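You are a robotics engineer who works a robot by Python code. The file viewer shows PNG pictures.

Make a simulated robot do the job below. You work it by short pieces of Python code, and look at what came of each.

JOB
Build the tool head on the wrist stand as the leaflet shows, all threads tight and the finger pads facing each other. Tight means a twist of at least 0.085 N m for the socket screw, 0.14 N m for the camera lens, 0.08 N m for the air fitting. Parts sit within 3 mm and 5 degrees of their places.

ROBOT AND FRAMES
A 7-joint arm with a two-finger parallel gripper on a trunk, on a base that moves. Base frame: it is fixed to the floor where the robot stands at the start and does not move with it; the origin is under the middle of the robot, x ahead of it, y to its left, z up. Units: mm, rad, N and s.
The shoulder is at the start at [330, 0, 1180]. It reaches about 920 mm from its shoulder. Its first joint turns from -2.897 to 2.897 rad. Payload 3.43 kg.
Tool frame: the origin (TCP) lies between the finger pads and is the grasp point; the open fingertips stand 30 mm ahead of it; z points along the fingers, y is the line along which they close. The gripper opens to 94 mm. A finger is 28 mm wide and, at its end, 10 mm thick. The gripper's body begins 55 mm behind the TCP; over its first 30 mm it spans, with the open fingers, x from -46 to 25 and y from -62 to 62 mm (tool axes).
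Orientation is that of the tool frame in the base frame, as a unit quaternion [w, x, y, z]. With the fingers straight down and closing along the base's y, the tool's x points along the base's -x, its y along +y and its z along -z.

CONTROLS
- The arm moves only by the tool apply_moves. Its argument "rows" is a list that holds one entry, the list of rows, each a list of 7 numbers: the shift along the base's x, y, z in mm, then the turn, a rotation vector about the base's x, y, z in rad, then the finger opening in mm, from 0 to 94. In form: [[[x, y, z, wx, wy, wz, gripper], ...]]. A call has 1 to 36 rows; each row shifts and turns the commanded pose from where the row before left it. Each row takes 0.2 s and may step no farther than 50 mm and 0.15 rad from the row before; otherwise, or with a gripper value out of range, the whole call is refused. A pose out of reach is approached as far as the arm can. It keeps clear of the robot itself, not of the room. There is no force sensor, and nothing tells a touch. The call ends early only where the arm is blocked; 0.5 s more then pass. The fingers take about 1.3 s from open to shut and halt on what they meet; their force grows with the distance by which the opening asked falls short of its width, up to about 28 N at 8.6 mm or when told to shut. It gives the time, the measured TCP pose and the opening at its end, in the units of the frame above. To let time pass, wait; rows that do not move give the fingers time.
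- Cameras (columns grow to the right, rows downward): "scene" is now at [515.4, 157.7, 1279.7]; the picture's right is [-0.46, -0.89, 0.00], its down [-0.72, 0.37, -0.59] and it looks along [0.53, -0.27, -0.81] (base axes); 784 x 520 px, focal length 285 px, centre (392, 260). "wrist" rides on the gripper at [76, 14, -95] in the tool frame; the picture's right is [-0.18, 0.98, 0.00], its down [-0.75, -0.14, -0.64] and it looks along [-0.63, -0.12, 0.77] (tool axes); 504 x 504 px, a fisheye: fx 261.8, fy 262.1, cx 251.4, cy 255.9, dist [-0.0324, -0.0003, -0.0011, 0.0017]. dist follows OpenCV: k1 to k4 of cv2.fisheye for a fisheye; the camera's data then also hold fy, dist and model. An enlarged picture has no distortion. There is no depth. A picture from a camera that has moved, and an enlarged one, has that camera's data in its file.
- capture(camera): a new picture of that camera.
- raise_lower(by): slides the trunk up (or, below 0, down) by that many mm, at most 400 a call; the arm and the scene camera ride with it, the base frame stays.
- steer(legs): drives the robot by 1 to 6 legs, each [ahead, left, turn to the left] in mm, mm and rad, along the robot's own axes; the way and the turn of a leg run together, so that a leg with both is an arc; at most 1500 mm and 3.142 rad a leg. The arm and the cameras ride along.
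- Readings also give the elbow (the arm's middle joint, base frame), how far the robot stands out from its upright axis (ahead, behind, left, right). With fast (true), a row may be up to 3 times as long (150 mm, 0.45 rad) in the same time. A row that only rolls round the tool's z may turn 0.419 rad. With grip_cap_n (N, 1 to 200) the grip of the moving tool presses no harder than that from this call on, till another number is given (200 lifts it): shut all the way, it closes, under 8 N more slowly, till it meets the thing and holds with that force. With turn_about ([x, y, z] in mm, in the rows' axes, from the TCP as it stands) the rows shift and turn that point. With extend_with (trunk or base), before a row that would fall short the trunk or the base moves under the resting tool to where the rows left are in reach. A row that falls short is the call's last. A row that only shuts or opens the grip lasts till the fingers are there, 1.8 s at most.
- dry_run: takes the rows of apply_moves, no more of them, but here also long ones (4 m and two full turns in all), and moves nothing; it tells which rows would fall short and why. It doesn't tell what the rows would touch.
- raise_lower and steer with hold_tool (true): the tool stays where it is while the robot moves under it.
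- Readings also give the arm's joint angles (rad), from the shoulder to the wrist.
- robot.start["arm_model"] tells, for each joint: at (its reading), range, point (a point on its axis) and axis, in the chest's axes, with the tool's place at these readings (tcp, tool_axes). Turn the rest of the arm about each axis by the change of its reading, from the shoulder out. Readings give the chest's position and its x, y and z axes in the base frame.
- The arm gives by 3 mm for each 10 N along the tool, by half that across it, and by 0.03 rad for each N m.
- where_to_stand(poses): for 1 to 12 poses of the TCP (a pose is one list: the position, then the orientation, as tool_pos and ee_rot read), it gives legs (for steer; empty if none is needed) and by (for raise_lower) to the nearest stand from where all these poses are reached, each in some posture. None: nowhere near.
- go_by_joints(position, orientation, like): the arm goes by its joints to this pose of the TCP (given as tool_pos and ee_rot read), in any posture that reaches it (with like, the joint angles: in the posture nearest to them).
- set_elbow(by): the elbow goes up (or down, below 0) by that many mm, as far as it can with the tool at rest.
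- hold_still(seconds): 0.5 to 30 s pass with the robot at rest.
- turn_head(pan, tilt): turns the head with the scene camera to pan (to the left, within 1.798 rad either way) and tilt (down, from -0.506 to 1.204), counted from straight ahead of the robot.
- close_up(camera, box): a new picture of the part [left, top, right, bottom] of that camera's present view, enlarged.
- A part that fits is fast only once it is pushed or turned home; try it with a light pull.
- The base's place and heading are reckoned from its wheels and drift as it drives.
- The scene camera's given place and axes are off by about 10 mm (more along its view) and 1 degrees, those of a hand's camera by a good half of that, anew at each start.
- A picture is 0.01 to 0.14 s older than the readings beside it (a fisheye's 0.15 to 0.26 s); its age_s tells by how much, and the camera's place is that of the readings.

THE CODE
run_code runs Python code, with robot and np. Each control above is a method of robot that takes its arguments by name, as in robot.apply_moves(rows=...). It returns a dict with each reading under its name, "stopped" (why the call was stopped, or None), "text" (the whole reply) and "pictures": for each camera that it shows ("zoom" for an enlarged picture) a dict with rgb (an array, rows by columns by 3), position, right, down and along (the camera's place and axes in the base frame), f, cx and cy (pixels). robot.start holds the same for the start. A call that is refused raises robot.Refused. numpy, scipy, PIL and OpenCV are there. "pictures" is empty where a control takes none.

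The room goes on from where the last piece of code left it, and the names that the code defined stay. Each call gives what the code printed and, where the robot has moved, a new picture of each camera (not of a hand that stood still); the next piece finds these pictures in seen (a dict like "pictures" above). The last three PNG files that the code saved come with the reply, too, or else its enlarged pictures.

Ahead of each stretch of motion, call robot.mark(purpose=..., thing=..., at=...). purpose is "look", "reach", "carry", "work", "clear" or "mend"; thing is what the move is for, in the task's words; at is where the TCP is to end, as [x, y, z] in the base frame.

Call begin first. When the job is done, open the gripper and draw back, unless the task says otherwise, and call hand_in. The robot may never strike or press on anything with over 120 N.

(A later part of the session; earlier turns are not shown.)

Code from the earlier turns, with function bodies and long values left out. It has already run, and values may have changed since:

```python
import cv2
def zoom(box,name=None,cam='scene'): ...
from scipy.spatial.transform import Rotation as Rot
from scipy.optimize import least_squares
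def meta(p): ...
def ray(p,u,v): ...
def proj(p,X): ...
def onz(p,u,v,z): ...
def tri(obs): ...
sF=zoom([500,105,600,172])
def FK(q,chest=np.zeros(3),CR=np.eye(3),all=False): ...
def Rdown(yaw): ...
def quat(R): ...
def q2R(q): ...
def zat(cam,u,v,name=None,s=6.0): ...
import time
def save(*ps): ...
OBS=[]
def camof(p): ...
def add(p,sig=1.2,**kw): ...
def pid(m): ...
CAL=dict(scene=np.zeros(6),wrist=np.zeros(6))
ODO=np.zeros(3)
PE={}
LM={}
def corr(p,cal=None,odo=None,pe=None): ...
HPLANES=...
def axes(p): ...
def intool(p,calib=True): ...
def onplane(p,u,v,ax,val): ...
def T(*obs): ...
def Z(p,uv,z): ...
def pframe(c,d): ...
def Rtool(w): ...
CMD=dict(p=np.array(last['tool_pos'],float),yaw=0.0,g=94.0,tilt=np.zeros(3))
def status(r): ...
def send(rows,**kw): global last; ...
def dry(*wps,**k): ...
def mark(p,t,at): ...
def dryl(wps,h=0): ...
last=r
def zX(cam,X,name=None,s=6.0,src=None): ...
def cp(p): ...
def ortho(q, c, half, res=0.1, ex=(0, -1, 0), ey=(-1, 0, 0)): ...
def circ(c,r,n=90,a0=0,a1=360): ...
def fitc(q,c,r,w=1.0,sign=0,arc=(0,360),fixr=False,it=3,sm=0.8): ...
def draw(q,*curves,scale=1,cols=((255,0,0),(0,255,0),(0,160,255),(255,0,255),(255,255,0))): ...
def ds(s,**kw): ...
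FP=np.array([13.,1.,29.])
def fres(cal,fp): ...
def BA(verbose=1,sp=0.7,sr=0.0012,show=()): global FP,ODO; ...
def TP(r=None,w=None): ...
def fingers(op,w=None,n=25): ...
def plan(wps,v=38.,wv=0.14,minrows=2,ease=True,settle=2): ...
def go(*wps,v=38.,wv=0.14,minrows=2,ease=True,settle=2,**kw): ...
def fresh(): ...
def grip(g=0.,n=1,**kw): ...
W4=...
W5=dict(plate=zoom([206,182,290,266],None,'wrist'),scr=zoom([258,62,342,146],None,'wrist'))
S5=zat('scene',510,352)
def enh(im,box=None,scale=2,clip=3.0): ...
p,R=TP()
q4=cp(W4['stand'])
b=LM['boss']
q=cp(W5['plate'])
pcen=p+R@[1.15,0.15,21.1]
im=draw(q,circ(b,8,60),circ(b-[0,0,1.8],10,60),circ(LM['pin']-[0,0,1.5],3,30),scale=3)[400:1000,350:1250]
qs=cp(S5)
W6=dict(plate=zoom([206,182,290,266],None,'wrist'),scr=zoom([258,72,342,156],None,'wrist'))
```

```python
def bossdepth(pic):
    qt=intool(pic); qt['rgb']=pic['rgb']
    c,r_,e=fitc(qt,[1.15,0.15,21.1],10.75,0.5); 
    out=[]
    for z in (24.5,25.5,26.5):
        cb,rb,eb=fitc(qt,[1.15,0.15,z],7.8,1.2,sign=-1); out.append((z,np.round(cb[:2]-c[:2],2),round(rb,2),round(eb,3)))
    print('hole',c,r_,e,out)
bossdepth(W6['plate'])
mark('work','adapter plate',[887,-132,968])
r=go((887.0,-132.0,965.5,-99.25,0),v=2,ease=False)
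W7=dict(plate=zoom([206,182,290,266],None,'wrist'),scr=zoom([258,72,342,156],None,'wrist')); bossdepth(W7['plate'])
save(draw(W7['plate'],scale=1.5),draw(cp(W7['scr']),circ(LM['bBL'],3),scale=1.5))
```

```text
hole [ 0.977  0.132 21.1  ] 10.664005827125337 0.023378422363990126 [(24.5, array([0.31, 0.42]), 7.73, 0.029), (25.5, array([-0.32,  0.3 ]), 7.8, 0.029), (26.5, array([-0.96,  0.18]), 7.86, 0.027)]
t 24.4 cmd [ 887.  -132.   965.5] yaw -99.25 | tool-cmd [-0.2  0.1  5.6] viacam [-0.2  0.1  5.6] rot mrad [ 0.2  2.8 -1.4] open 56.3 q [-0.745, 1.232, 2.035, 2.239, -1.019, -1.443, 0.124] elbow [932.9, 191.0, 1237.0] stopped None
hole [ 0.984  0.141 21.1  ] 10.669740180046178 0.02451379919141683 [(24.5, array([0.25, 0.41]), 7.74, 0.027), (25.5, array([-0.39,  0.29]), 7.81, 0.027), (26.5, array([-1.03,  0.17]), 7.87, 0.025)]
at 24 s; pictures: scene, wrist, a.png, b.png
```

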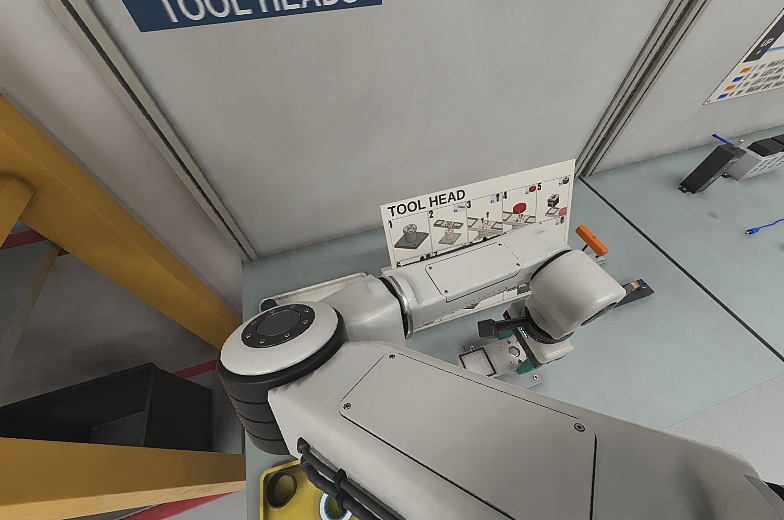

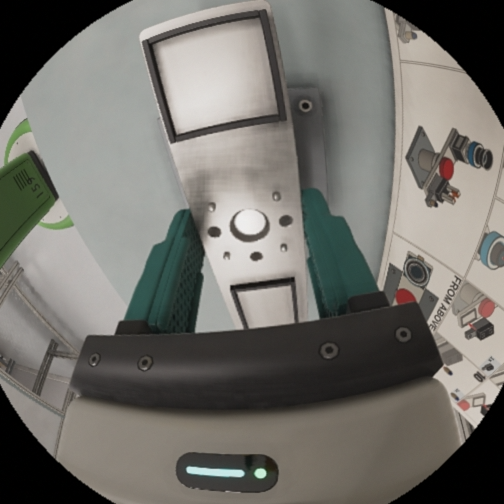

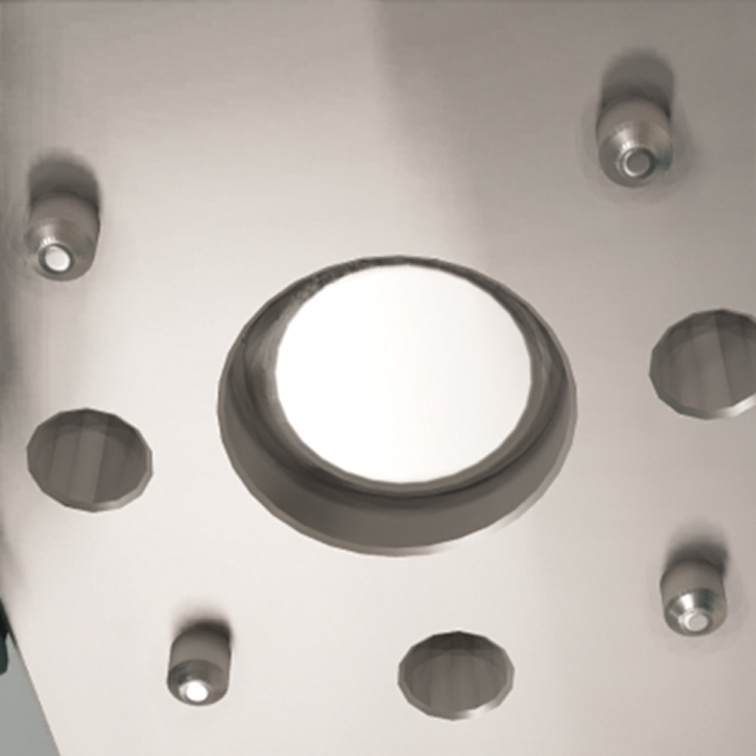

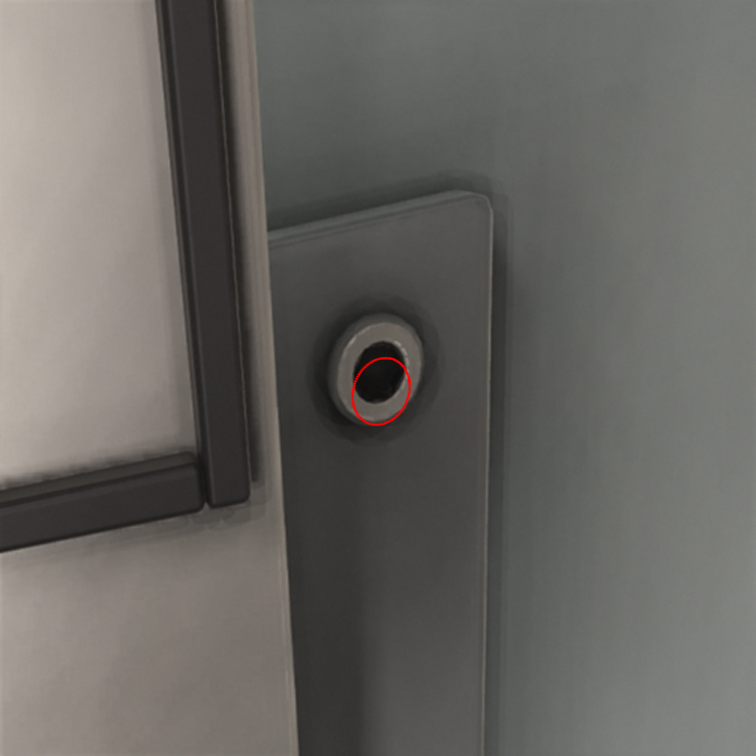

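```python
qt=intool(W7['plate']); qt['rgb']=W7['plate']['rgb']
for nm,c0,r0,arc in (('qC',[1,0.14,21.1],10.7,(0,360)),('qNear',[1.1,-18.7,21.1],3.75,(0,360)),('qDow',[-19.8,0.05,21.1],3.7,(0,360))):
    c,r_,e=fitc(qt,c0,r0,0.4,arc=arc); print(nm,c,r_,e); add(W7['plate'],**{nm:tuple(proj(qt,c))})
c,r_,e=fitc(qt,[1.15,0.15,24.95],7.8,1.2,sign=-1); add(W7['plate'],boss=tuple(proj(qt,c))); add(W7['scr'],**ds(1.5,bBL=(378,372)))
mark('clear','adapter plate',[887,-132,1005])
send([[0,0,3.5,0,0,0,70.],[0,0,0,0,0,0,70.],[0,0,0,0,0,0,70.],[0,0,0,0,0,0,70.]])
mark('reach','socket screw',[986,-529,914])
r=go((887,-134,1003,-99.25,70),(905,-300,1040,-55,40),(965,-515,1025,-12,40),(982,-528,985,-9.3,40))
```

```text
qC [ 0.985  0.141 21.1  ] 10.668789947828536 0.024359101947035278
qNear [  1.077 -18.74   21.1  ] 3.7791262029276433 0.022985226926346414
qDow [-19.878   0.059  21.1  ] 3.773212094014988 0.02935639355932218
t 25.3 cmd [ 887. -132.  969.] yaw -99.25 | tool-cmd [-0.6  1.5 -0.6] viacam [-0.6  1.5 -0.6] rot mrad [ 0.2  2.8 -1.4] open 69.6 q [-0.747, 1.232, 2.039, 2.241, -1.016, -1.443, 0.122] elbow [936.4, 191.2, 1235.7] stopped None
t 29.1 cmd [ 982. -528.  985.] yaw -9.30 | tool-cmd [-2.2  2.2  1.3] viacam [-2.2  2.2  1.3] rot mrad [ 2.  -0.2 -1.8] open 39.8 q [0.457, 1.101, 1.244, 0.977, -1.007, -1.557, -1.196] elbow [943.9, -199.8, 1213.4] stopped None
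at 29 s; pictures: scene, wrist
```

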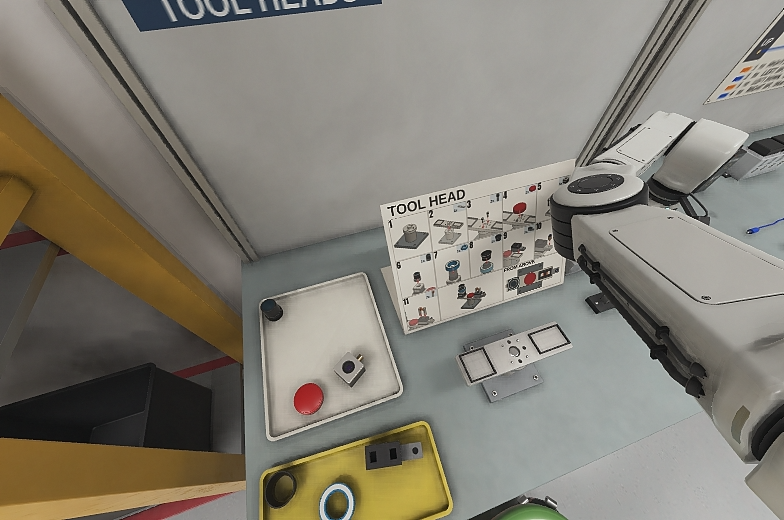

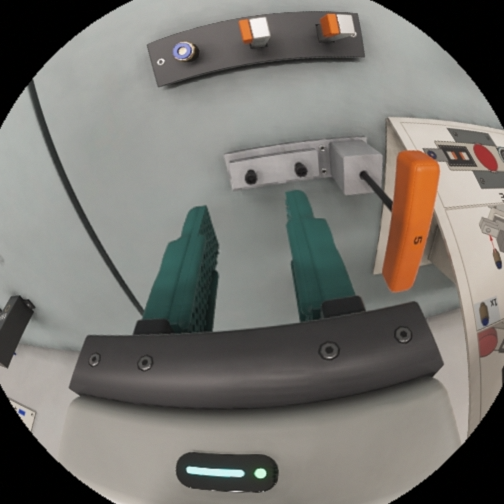

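```python
W8=dict(scr=zoom([232,132,316,216],None,'wrist'),key=zoom([325,130,455,300],None,'wrist'),kb=zoom([310,125,394,209],None,'wrist'),fit=zoom([140,15,224,99],None,'wrist'),f2=zoom([215,0,299,84],None,'wrist'),f1=zoom([295,0,379,84],None,'wrist'))
S8=zat('scene',515,355,s=5.5)
save(draw(cp(W8['scr']),circ(LM['s1'],5),circ(LM['s2'],5),scale=2),draw(cp(W8['key']),circ(LM['key5'],3),circ(LM['keyH'],4),scale=2),S8)
```

```text
at 29 s; pictures: a.png, b.png, c.png
```

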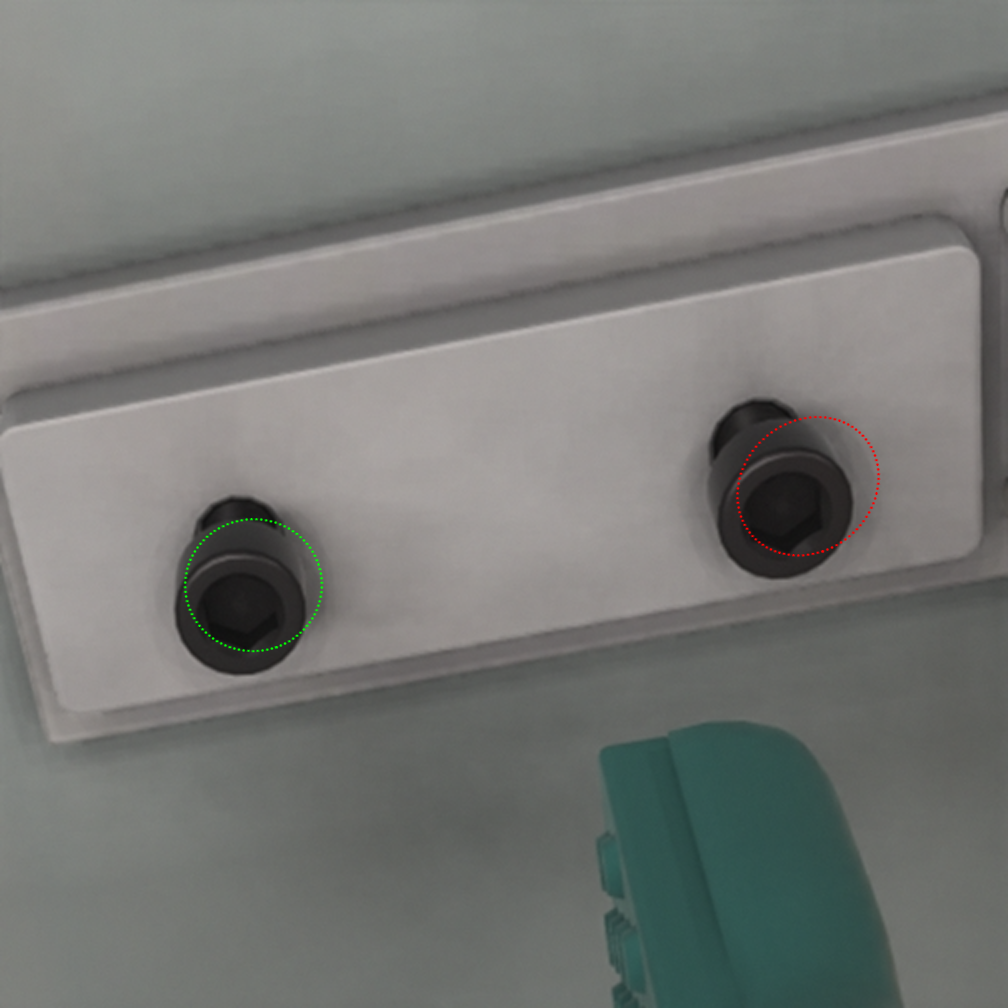

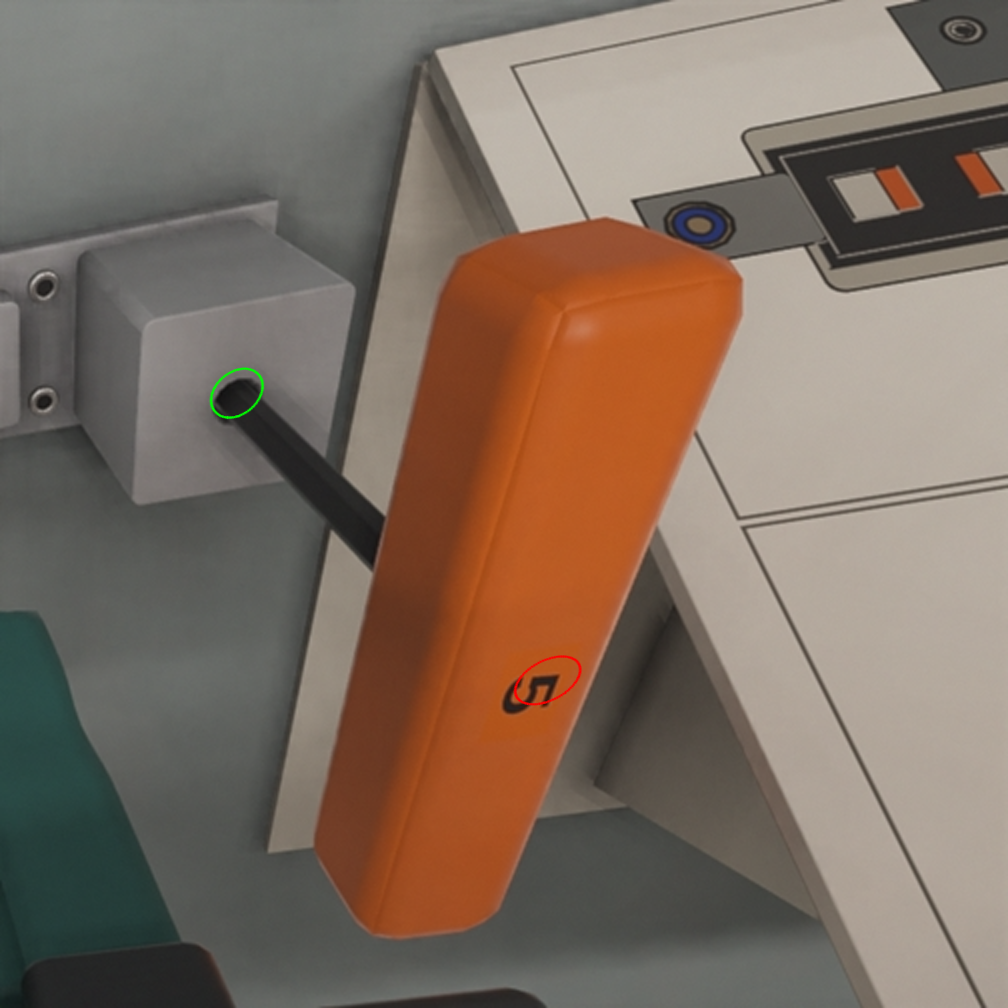

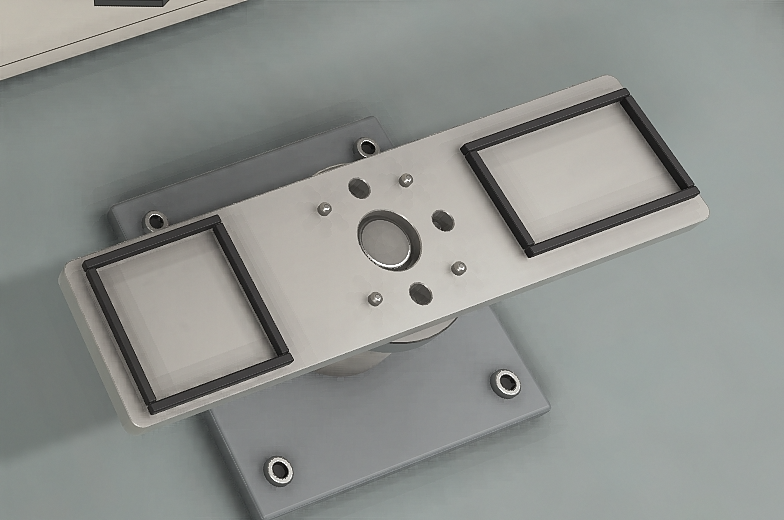

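```python
save(draw(cp(W8['fit']),circ(LM['fit'],5),scale=1.5),draw(cp(W8['f2']),circ(LM['f2'],3),scale=1.5),draw(cp(W8['f1']),circ(LM['f1'],3),circ(LM['hsL'],2),scale=1.5))
```

```text
at 29 s; pictures: a.png, b.png, c.png
```

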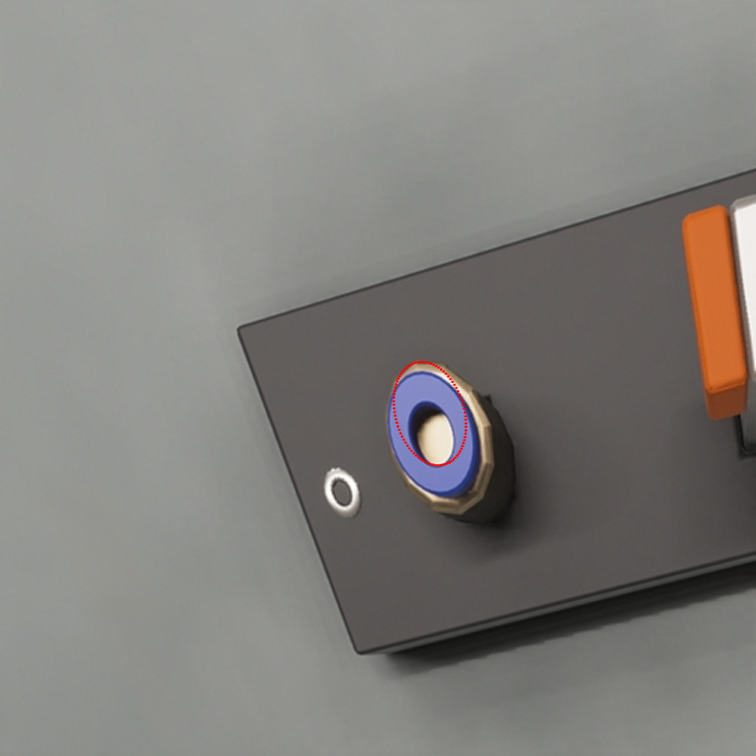

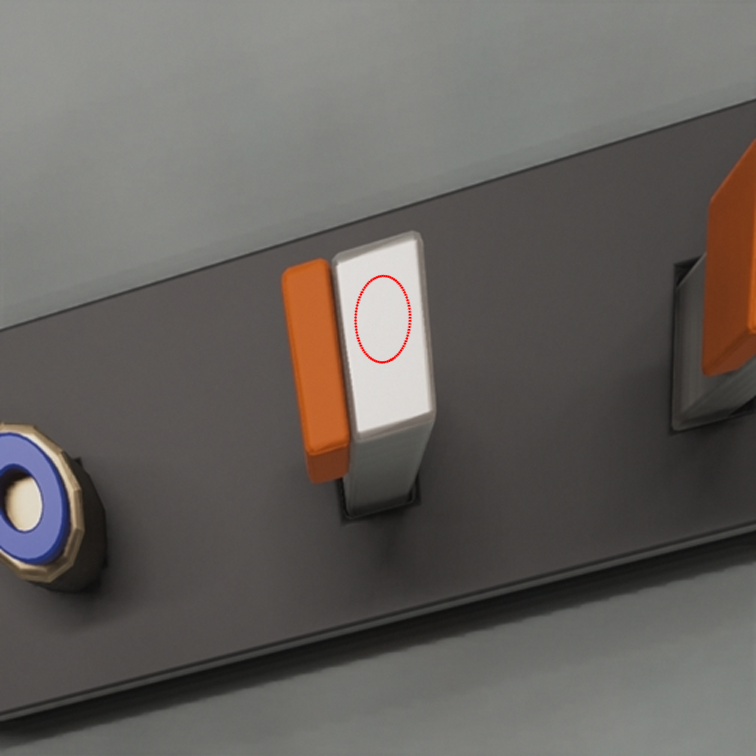

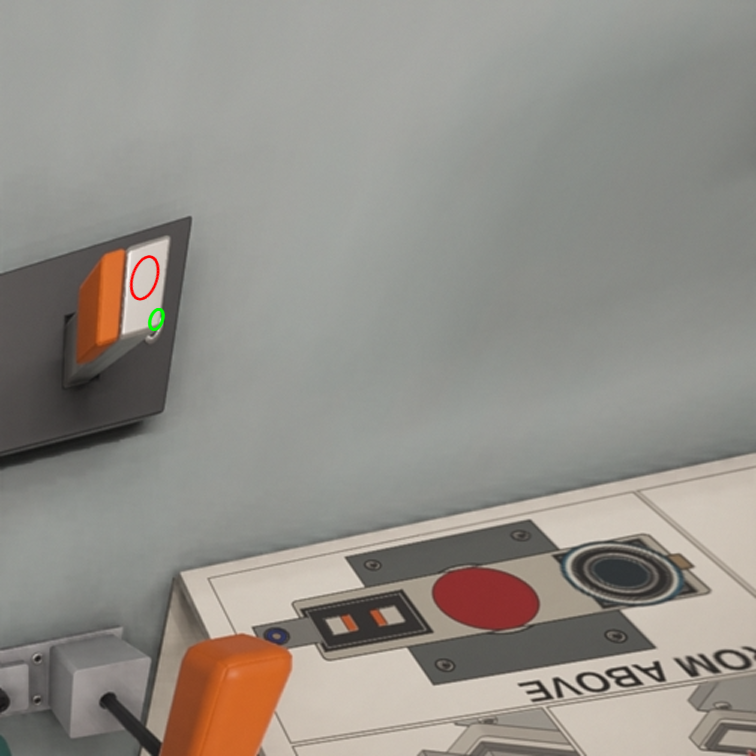

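```python
add(W8['scr'],**ds(2,s2=(241,613),s1=(786,513)))
add(W8['key'],**ds(2,key5=(531,694),keyH=(236,400)))
add(W8['fit'],**ds(1.5,fit=(431,432),hsR=(342,492)))
add(W8['f2'],sig=2,**ds(1.5,f2=(385,337))); add(W8['f1'],sig=2,**ds(1.5,f1=(145,287)))
add(S8,qC=(390,240),qFar=(359,188),qNear=(420.5,293),qDow=(443,220.5),bBL=(156,220),bFL=(279,470),bFR=(507,383),bBR=(367,147))
add(W7['plate'],**ds(1.5,qFar=(712,363)))
HPLANES.append(['qC','qFar','qNear','qDow'])
t0=time.time(); BA(2,sr=0.002,sp=0.8); print(time.time()-t0)
p,R=TP(); print(p-CMD['p'])
```

```text
cost 106.5 dof 239 fp [13.654  1.156 28.954]
scene [ -0.116  -0.153 -15.406] [ -7.88  -10.141  16.7  ] sd [0.943 1.193 1.087] [1.988 1.645 1.748]
wrist [-1.055 -1.447  3.6  ] [-5.672  2.73   1.201] sd [0.287 0.552 0.957] [2.216 1.805 1.525]
bBL        [941.251 -93.105 878.134] [0.466 0.486 1.164]
bBR        [ 926.047 -185.748  878.158] [0.586 0.666 1.167]
bFL        [848.483 -77.581 878.126] [0.478 0.546 1.164]
bFR        [ 833.289 -170.072  878.113] [0.511 0.623 1.164]
boss       [ 887.409 -132.096  943.997] [0.449 0.58  1.139]
camB       [992.058 167.578 866.643] [0.615 0.485 1.356]
camH       [1020.153  156.147  906.259] [0.523 0.46  1.173]
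f1         [ 887.72  -436.763  922.357] [0.732 0.838 1.214]
f2         [ 879.691 -485.956  922.361] [0.769 0.862 1.215]
fit        [ 871.631 -535.271  899.096] [0.82  0.947 1.283]
gH         [839.529 107.35  887.185] [0.493 0.494 1.218]
gL         [864.815 175.87  907.607] [0.512 0.486 1.177]
gR         [852.877 143.907 907.621] [0.495 0.483 1.176]
hFar       [ 906.118 -135.331  936.361] [0.475 0.584 1.141]
hNear      [ 868.604 -129.157  936.35 ] [0.461 0.585 1.14 ]
hsL        [ 891.494 -415.131  877.533] [0.721 0.905 1.298]
hsR        [ 868.118 -557.248  877.523] [0.863 1.011 1.298]
key5       [ 997.817 -444.348  988.631] [0.783 0.783 1.183]
keyH       [ 998.036 -444.936  907.108] [0.777 0.839 1.248]
lens       [1227.995  265.097  912.943] [1.417 0.787 1.767]
pC         [1134.98   181.167  877.901] [0.584 0.514 1.271]
pDow       [1139.31   202.002  877.937] [0.602 0.55  1.27 ]
pFar       [1153.484  177.739  877.981] [0.623 0.516 1.273]
pNear      [1116.569  185.367  877.927] [0.557 0.512 1.267]
pin        [ 883.994 -152.707  941.232] [0.476 0.657 1.176]
qC         [ 886.513 -133.625  945.103] [0.488 0.795 1.464]
qDow       [ 882.968 -154.887  945.107] [0.516 0.928 1.464]
qFar       [ 905.642 -136.665  945.107] [0.457 0.808 1.466]
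qNear      [ 867.321 -130.406  945.113] [0.565 0.784 1.463]
s1         [ 991.064 -488.933  888.628] [0.82  0.877 1.28 ]
s2         [ 984.52  -528.514  888.654] [0.847 0.939 1.282]
8.666941404342651
[-3.02   0.481  1.932]
at 29 s; pictures: none, as the robot has not moved
```

```python
src=None
REL=[('qC','boss',(0,0,3.9),(0.25,0.25,0.25))]
import inspect
def relres(L,ni):
    return [ (L[ni[a]]-L[ni[b]]-np.array(d))/np.array(s) for a,b,d,s in REL if a in ni and b in ni]
def BA(verbose=1,sp=0.8,sr=0.002,show=()):
    global ODO,FP
    names=sorted({o[1] for o in OBS}); cnt={n:len({pid(o[0]) for o in OBS if o[1]==n}) for n in names}
    names=[n for n in names if cnt[n]>=2]; obs=[o for o in OBS if o[1] in names]
    pids=sorted({pid(o[0]) for o in obs})
    for n in names:
        if n not in LM: LM[n]=tri([(corr(o[0]),o[2],o[3]) for o in obs if o[1]==n])[0]
    groups={}
    for o in obs: groups.setdefault(id(o[0]),[]).append(o)
    x0=np.r_[CAL['scene'],CAL['wrist'],ODO,FP,np.concatenate([PE.get(k,np.zeros(6)) for k in pids]),np.concatenate([LM[n] for n in names])]
    ni={n:i for i,n in enumerate(names)}; pi={k:i for i,k in enumerate(pids)}
    def un(x): return dict(scene=x[:6],wrist=x[6:12]),x[12:15],x[15:18],x[18:18+6*len(pids)].reshape(-1,6),x[18+6*len(pids):].reshape(-1,3)
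    gl=[(g[0][0],pi[pid(g[0][0])],[ni[o[1]] for o in g],np.array([o[2:4] for o in g],float),np.array([o[4] for o in g]),g) for g in groups.values()]
    first={}
    for m,k,*_ in gl: first.setdefault(k,m)
    cache={}
    def res(x):
        cal,odo,fp,pe,L=un(x); out=[]; cams={}
        for k,m in first.items():
            key=(k,cal[m['cam']].tobytes(),odo.tobytes(),pe[k].tobytes())
            if key not in cache:
                q=corr(m,cal,odo,pe[k]); cache[key]={a:q[a] for a in ('position','right','down','along')}
            cams[k]=cache[key]
        for m,k,idx,uv,sg,g in gl:
            out.append(((np.atleast_2d(proj({**m,**cams[k]},L[idx]))-uv)/sg[:,None]).ravel())
        out+= [cal['scene']/[7,7,12,.012,.012,.012],cal['wrist']/[4,4,6,.007,.007,.007],odo/[4,4,.008],(pe/[sp,sp,sp,sr,sr,sr]).ravel(),fres(cal,fp)]+relres(L,ni)
        for h in HPLANES:
            z=L[[ni[n] for n in h if n in ni],2]
            if len(z)>1: out.append((z-z.mean())/0.1)
        return np.concatenate(out)
    s=least_squares(res,x0,x_scale='jac',loss='soft_l1',f_scale=2.0,max_nfev=8)
    cal,odo,FP,pe,L=un(s.x); CAL.update(cal); ODO=odo
    for k in pids: PE[k]=pe[pi[k]]
    for n in names: LM[n]=L[ni[n]]
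    C=np.linalg.pinv(s.jac.T@s.jac); sd=np.sqrt(np.diag(C)); scal,sodo,sfp,spe,sL=un(sd)
    if verbose:
        print('cost',round(2*s.cost,1),'dof',len(s.fun)-len(s.x),'fp',FP,'wrist',cal['wrist'][:3],cal['wrist'][3:]*1000)
        for n in names:
            if verbose>1 or n in show: print('%-10s'%n,LM[n],sL[ni[n]])
        for m,k,idx,uv,sg,g in gl:
            e=np.atleast_2d(proj(corr(m,cal,odo,pe[k]),L[idx]))-uv
            for o,ee in zip(g,e):
                if np.hypot(*ee)>2.5*o[4]: print('  bad',o[1],m['cam'],m['position'],o[2:4],ee)
BY=-9.3; RB=Rot.from_euler('z',BY,degrees=True).as_matrix()
qk=cp(W8['key']); k5=LM['key5']
for uv in ((565,305),(735,275),(378,930),(495,915),(470,600),(600,640)): print('top',uv,RB.T@(onz(qk,uv[0]/2,uv[1]/2,k5[2]-0.7)-k5))
for uv in ((440,295),(315,845),(375,570)): print('side',uv,[np.round(RB.T@(onz(qk,uv[0]/2,uv[1]/2,k5[2]-dz)-k5),1) for dz in (20,22,24)])
print('s1 from key',RB.T@(LM['s1']-k5),'s2',RB.T@(LM['s2']-k5))
qs=cp(W8['scr']); print('screw',fitc(qs,LM['s2']-[0,0,.3],4.9,0.6,arc=(-90,90)))
for z in (874,875,876,877): print(z,onz(qs,238/2,496/2,z)-LM['s2'],onz(cp(sF),313,154,z)-LM['s2'])
mark('reach','socket screw',[984.5,-528.5,913])
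r=go((986.8,-529.5,926,-9.3,28),v=25)
W9=dict(scr=zoom([205,165,305,265],None,'wrist'),scr1=zoom([290,160,374,244],None,'wrist'))
save(draw(cp(W9['scr']),circ(LM['s2'],5),fingers(28),scale=2),draw(cp(W9['scr1']),circ(LM['s1'],5),scale=1.5))
```

```text
top (565, 305) [-40.684  -8.141  -0.7  ]
top (735, 275) [-40.625   4.575  -0.7  ]
top (378, 930) [37.013 -7.653 -0.7  ]
top (495, 915) [36.823  6.297 -0.7  ]
top (470, 600) [-12.554  -8.616  -0.7  ]
top (600, 640) [-5.112  5.551 -0.7  ]
side (440, 295) [array([-35.6,  -7.2, -20. ]), array([-34.8,  -6. , -22. ]), array([-34. ,  -4.9, -24. ])]
side (315, 845) [array([ 40.9,  -6.8, -20. ]), array([ 43.1,  -5.7, -22. ]), array([ 45.3,  -4.5, -24. ])]
side (375, 570) [array([ -4.6,  -7.3, -20. ]), array([ -3.2,  -6.2, -22. ]), array([ -1.9,  -5. , -24. ])]
s1 from key [   0.54   -45.091 -100.004] s2 [  0.479 -85.208 -99.977]
screw (array([ 984.638, -528.65 ,  888.354]), 4.8552841871737895, 0.02373118573241273)
874 [ -2.898   0.892 -14.654] [  0.655  -2.705 -14.654]
875 [ -3.26    1.02  -13.654] [ -0.489  -1.042 -13.654]
876 [ -3.622   1.149 -12.654] [ -1.632   0.622 -12.654]
877 [ -3.984   1.277 -11.654] [ -2.775   2.285 -11.654]
t 30.6 cmd [ 986.8 -529.5  926. ] yaw -9.30 | tool-cmd [-1.1  0.8 -0.5] viacam [-1.1  0.8 -0.5] rot mrad [ 2.  -0.2 -1.8] open 28.0 q [0.52, 1.044, 1.223, 0.801, -0.962, -1.433, -1.105] elbow [923.5, -209.8, 1198.6] stopped None
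at 31 s; pictures: scene, wrist, a.png, b.png
```

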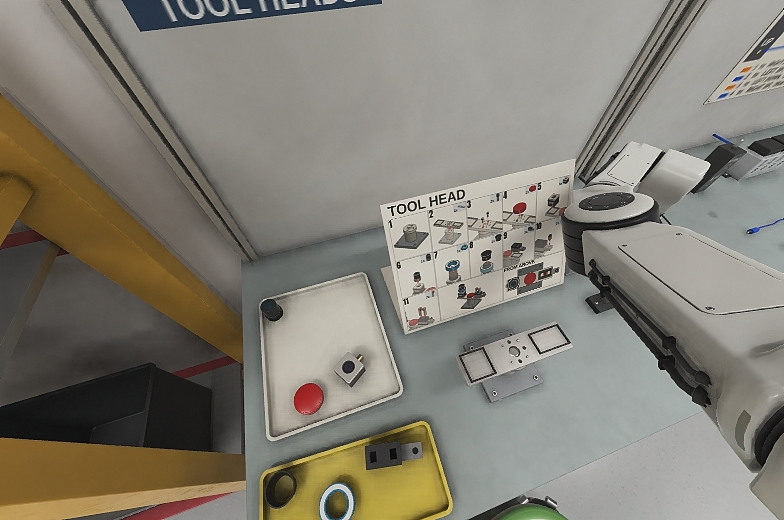

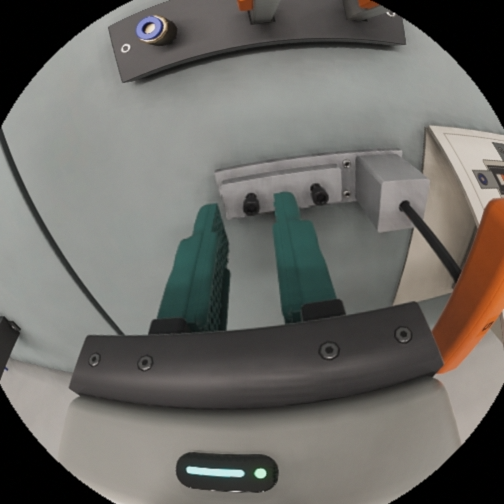

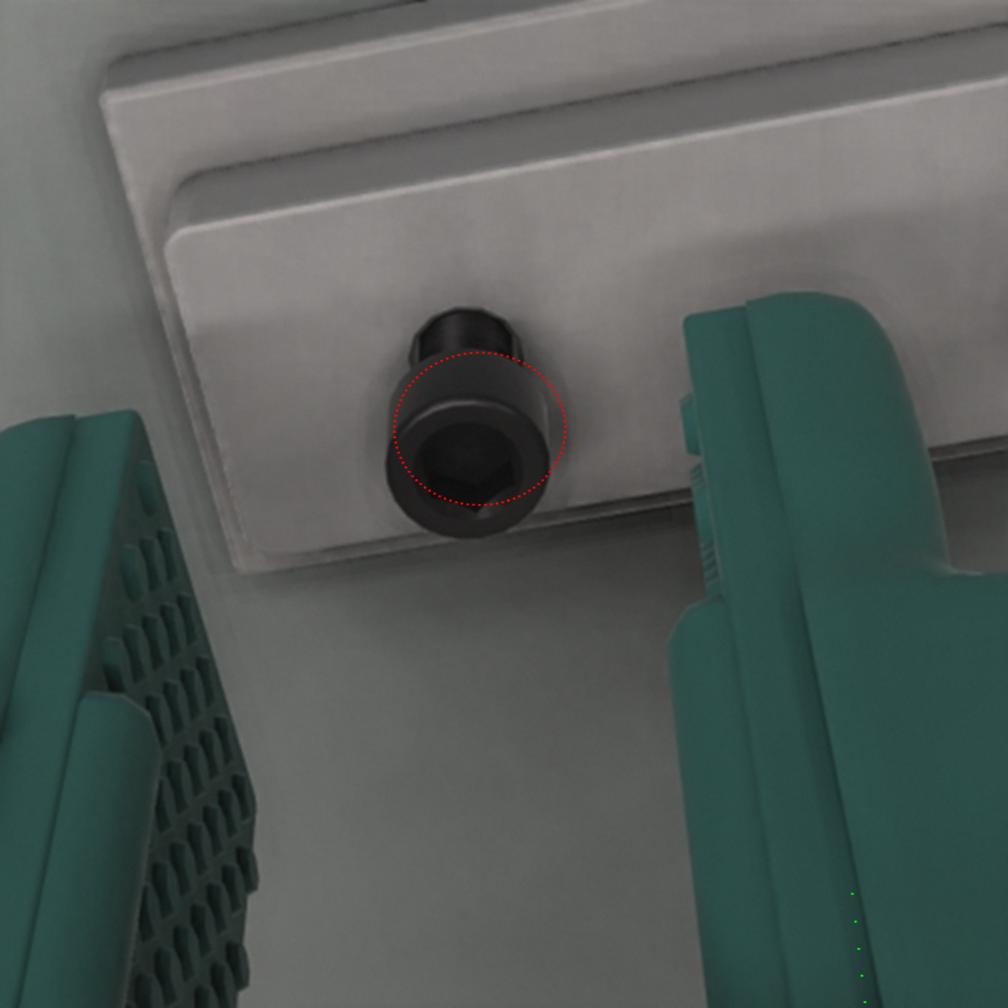

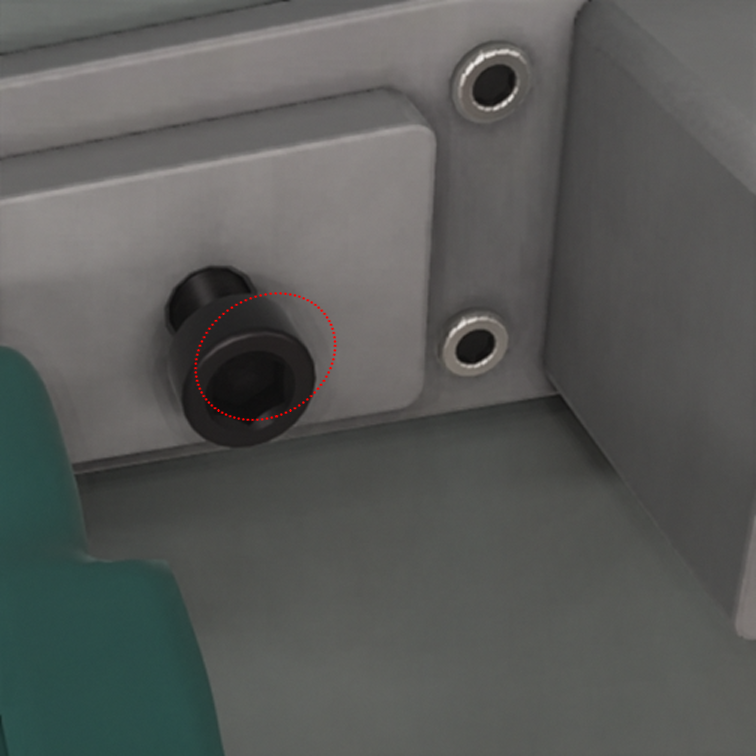

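```python
def send(rows,quiet=False,**kw):
    global last
    for i in range(0,len(rows),36):
        ch=rows[i:i+36]
        r=robot.apply_moves(rows=[ch],**kw); last=r
        a=np.array(ch); CMD['p']=CMD['p']+a[:,:3].sum(0); CMD['yaw']+=a[:,5].sum(); CMD['g']=a[-1,6]
        for c in r['pictures']: seen[c]=r['pictures'][c]
        status(r)
        if r['stopped']: print(r['text']); raise RuntimeError('stopped: '+str(r['stopped']))
    return r
add(W9['scr'],**ds(2,s2=(468,469))); add(W9['scr1'],**ds(1.5,s1=(248,389),kb1=(490,83),kb2=(474,343))); add(W8['key'],**ds(2,kb1=(43,285),kb2=(43,400)))
W9['key']=zoom([370,170,454,254],None,'wrist'); W9['fit']=zoom([105,0,189,84],None,'wrist')
save(draw(cp(W9['key']),circ(LM['keyH'],3.5),scale=1.5),draw(cp(W9['fit']),circ(LM['fit'],5),circ(LM['hsR'],2),scale=1.5))
```

```text
at 31 s; pictures: a.png, b.png
```

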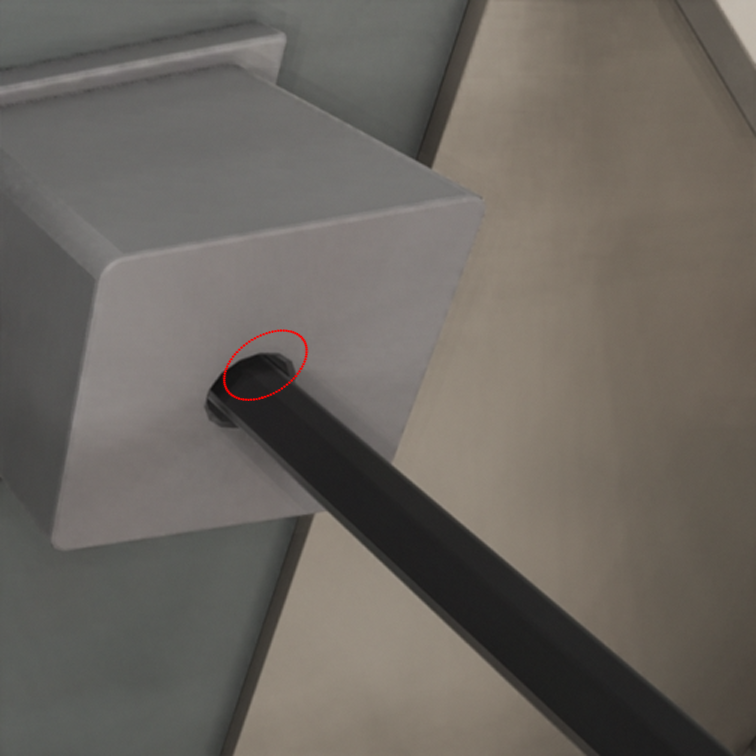

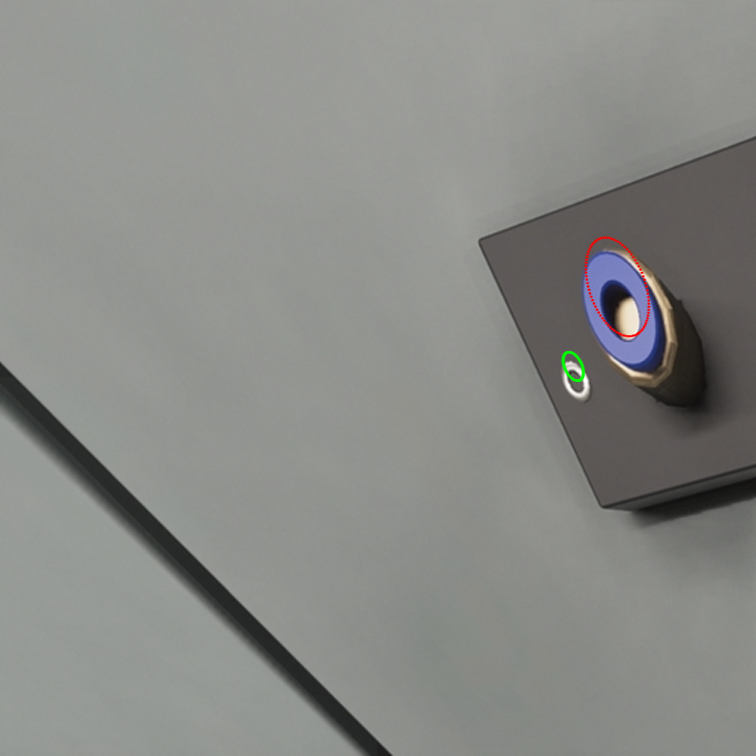

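```python
add(W9['key'],**ds(1.5,keyH=(250,390))); add(W9['fit'],**ds(1.5,fit=(620,310),hsR=(576,381)))
HPLANES.append(['kb1','kb2'])
BA(1,show=('s1','s2','keyH','key5','fit','qC','qFar','qNear','qDow','kb1'))
def rel(X):
    p,R=TP(); return R.T@(np.array(X)-p)
p,R=TP(); print('true-cmd',p-CMD['p'],Rot.from_matrix(R@Rdown(CMD['yaw']).T).as_rotvec()*1000); print('s2 in tool',rel(LM['s2']))
qs=cp(W9['scr']); s2=LM['s2']
print(fitc(qs,s2-[0,0,.3],4.9,0.6,arc=(-90,90)))
save(draw(qs,circ(s2-[0,0,.3],4.9),circ(s2-[0,0,6],4.95),circ(s2-[0,0,13],3.4),fingers(28),scale=2))
```

```text
cost 186.1 dof 256 fp [13.664  1.167 28.969] wrist [-1.048 -1.458  3.541] [-5.648  2.736  1.193]
fit        [ 871.739 -535.388  899.026] [0.716 0.735 1.179]
kb1        [ 981.979 -465.816  871.806] [1.48  0.988 3.248]
key5       [ 997.878 -444.395  988.651] [0.707 0.62  1.113]
keyH       [ 998.249 -445.1    907.141] [0.68  0.626 1.145]
qC         [ 886.586 -133.522  945.192] [0.455 0.711 1.351]
qDow       [ 882.983 -154.884  945.133] [0.48  0.83  1.353]
qFar       [ 905.661 -136.666  945.126] [0.433 0.725 1.354]
qNear      [ 867.33  -130.397  945.14 ] [0.52  0.711 1.352]
s1         [ 991.244 -489.226  888.621] [0.716 0.66  1.175]
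s2         [ 984.697 -528.707  888.673] [0.738 0.708 1.177]
  bad kb1 wrist [ 915.9 -503.4 1021.7] (326.5, 55.166666666666664) [ 1.927 -3.441]
true-cmd [-0.022 -0.878  0.075] [ 1.435  3.607 -3.094]
s2 in tool [ 2.186  1.275 37.412]
(array([ 984.859, -528.827,  888.373]), 4.851436459308536, 0.023310824827015075)
at 31 s; pictures: a.png
```

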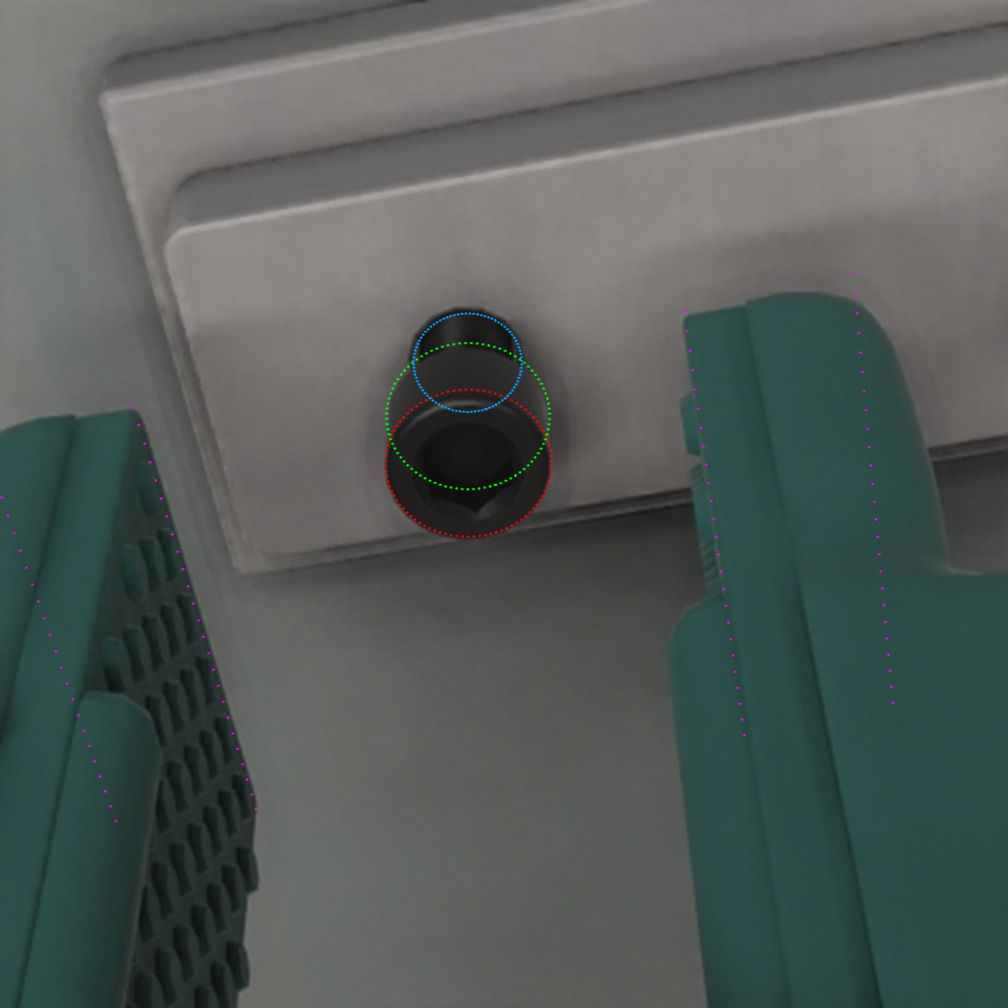

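```python
qt=intool(W7['plate'])
for z in (16,15,14.5,14,13):
    pts=np.array([onplane(qt,(u+.5)/1.5-.5,(v+.5)/1.5-.5,2,z) for u,v in ((56,258),(635,163),(196,690),(696,620))]); print(21.1-z,pts.mean(0),np.ptp(pts,axis=0))
for n in ('qC','qFar','qNear','qDow'):
    o=[o for o in OBS if o[1]==n and o[0]['cam']=='wrist'][0]; LM[n]=onz(corr(o[0],pe=PE[pid(o[0])]),o[2],o[3],947.9)
BA(1,show=('s1','s2','boss','qC','qFar','qNear','qDow','kb1'))
print(rel(LM['s2']))
```

```text
5.100000000000001 [ 1.875  0.284 16.   ] [31.49  31.421  0.   ]
6.100000000000001 [ 2.555  0.414 15.   ] [31.197 31.129  0.   ]
6.600000000000001 [ 2.895  0.479 14.5  ] [31.051 30.983  0.   ]
7.100000000000001 [ 3.236  0.544 14.   ] [30.904 30.837  0.   ]
8.100000000000001 [ 3.916  0.675 13.   ] [30.611 30.545  0.   ]
cost 93.4 dof 256 fp [13.643  1.048 28.954] wrist [-1.206 -1.518  3.937] [-5.763  3.87   0.609]
boss       [ 887.903 -132.338  943.623] [0.43  0.553 1.132]
kb1        [ 984.667 -466.02   868.225] [1.464 0.944 3.14 ]
qC         [ 887.617 -132.282  947.516] [0.442 0.568 1.148]
qDow       [ 884.113 -153.155  947.52 ] [0.462 0.644 1.155]
qFar       [ 906.365 -135.249  947.518] [0.439 0.579 1.155]
qNear      [ 868.731 -129.128  947.524] [0.473 0.585 1.154]
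s1         [ 992.636 -489.98   887.512] [0.683 0.62  1.184]
s2         [ 986.165 -529.668  887.545] [0.702 0.667 1.186]
[ 1.407  1.104 38.544]
at 31 s; pictures: none, as the robot has not moved
```

```python
for i in range(3):
    t0=time.time(); BA(1,show=('s2','boss')); print(rel(LM['s2']),time.time()-t0)
for k,v in PE.items(): print(k[0],np.array(k[1:4]),v[:3],v[3:]*1000)
```

```text
cost 93.4 dof 256 fp [13.643  1.048 28.954] wrist [-1.206 -1.518  3.937] [-5.763  3.869  0.608]
boss       [ 887.903 -132.338  943.623] [0.43  0.553 1.132]
s2         [ 986.165 -529.668  887.546] [0.702 0.667 1.186]
[ 1.407  1.104 38.544] 1.9263203144073486
cost 93.4 dof 256 fp [13.643  1.048 28.954] wrist [-1.206 -1.518  3.937] [-5.763  3.869  0.608]
boss       [ 887.903 -132.338  943.623] [0.43  0.553 1.132]
s2         [ 986.165 -529.668  887.546] [0.702 0.667 1.186]
[ 1.407  1.104 38.544] 0.43343424797058105
cost 93.4 dof 256 fp [13.643  1.048 28.954] wrist [-1.206 -1.518  3.937] [-5.763  3.869  0.608]
boss       [ 887.903 -132.338  943.623] [0.43  0.553 1.132]
s2         [ 986.165 -529.668  887.546] [0.702 0.667 1.186]
[ 1.407  1.104 38.544] 0.3609020709991455
scene [ 515.4  157.7 1279.7] [-0.311  0.017  0.072] [ 0.366  0.856 -0.453]
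scene [ 842.9  139.8 1279.8] [ 0.562 -0.285 -0.326] [ 0.645 -0.425 -0.366]
wrist [ 506.2  316.2 1245.8] [0.274 0.122 0.475] [-0.395 -1.357 -0.   ]
wrist [ 833.7  298.  1247.2] [ 0.05   0.021 -0.167] [-0.369  0.178  1.751]
scene [ 843.   139.9 1477.4] [-0.38  0.22  0.43] [-0.306 -0.694 -0.188]
wrist [1107.2  110.1 1058.4] [-0.602  0.143  0.352] [0.226 0.71  0.172]
wrist [1106.2  110.8  993.9] [-0.585  0.64  -0.615] [-0.141  0.646 -0.805]
wrist [ 878.4  -10.6 1101.7] [ 0.275  0.629 -0.373] [ 1.507 -0.445 -0.111]
scene [ 843.1  139.6 1474.3] [ 0.068  0.006 -0.003] [ 0.028 -0.259  0.133]
wrist [ 915.6  -62.5 1076.4] [ 1.338 -0.868  0.258] [-1.012 -1.375  0.06 ]
scene [ 843.   139.4 1473.7] [ 0.048  0.061 -0.12 ] [-0.243  0.514  0.766]
wrist [ 907.7 -500.5 1082.2] [-0.175 -0.062 -0.003] [-0.545 -0.081 -0.062]
wrist [ 915.2  -57.9 1064.8] [ 0.405 -1.414  0.416] [-1.061 -0.478  0.082]
wrist [ 915.9 -503.4 1021.7] [-0.773  0.412 -0.407] [0.228 0.857 0.722]
at 31 s; pictures: none, as the robot has not moved
```

```python
def tgt(X,want):
    # commanded position that brings base point X to tool point want (same yaw)
    p,R=TP(); return CMD['p']+(np.array(X)-R@np.array(want,float)-p)
g=tgt(LM['s2']+[0.15,-0.1,0],[0,0,24]); print(g)
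mark('reach','socket screw',g)
r=go((*g,-9.3,28),v=6,settle=1)
r=grip(0,3)
W10=dict(scr=zoom([208,178,292,262],None,'wrist'),scr1=zoom([290,170,374,254],None,'wrist'))
qt=intool(W10['scr']); qt['rgb']=enh(W10['scr']['rgb'],scale=1)
save(draw(qt,circ([0,0,24.3],4.9),circ([0,0,30],4.95),scale=2),draw(cp(W10['scr1']),circ(LM['s1'],5),circ(LM['kb2'],2),scale=1.5))
```

```text
[ 985.732 -528.291  911.456]
t 31.9 cmd [ 985.73 -528.29  911.46] yaw -9.30 | tool-cmd [ 0.4  0.2 -0.1] viacam [ 0.4  0.2 -0.1] rot mrad [ 2.  -0.2 -1.8] open 28.0 q [0.532, 1.028, 1.22, 0.768, -0.953, -1.405, -1.089] elbow [916.8, -213.3, 1191.7] stopped None
t 33.3 cmd [ 985.73 -528.29  911.46] yaw -9.30 | tool-cmd [ 0.2 -0.  -1.5] viacam [ 0.2 -0.  -1.5] rot mrad [ 2.  -0.2 -1.8] open 8.3 q [0.532, 1.026, 1.22, 0.771, -0.953, -1.405, -1.091] elbow [916.8, -213.3, 1191.7] stopped None
at 33 s; pictures: scene, wrist, a.png, b.png
```

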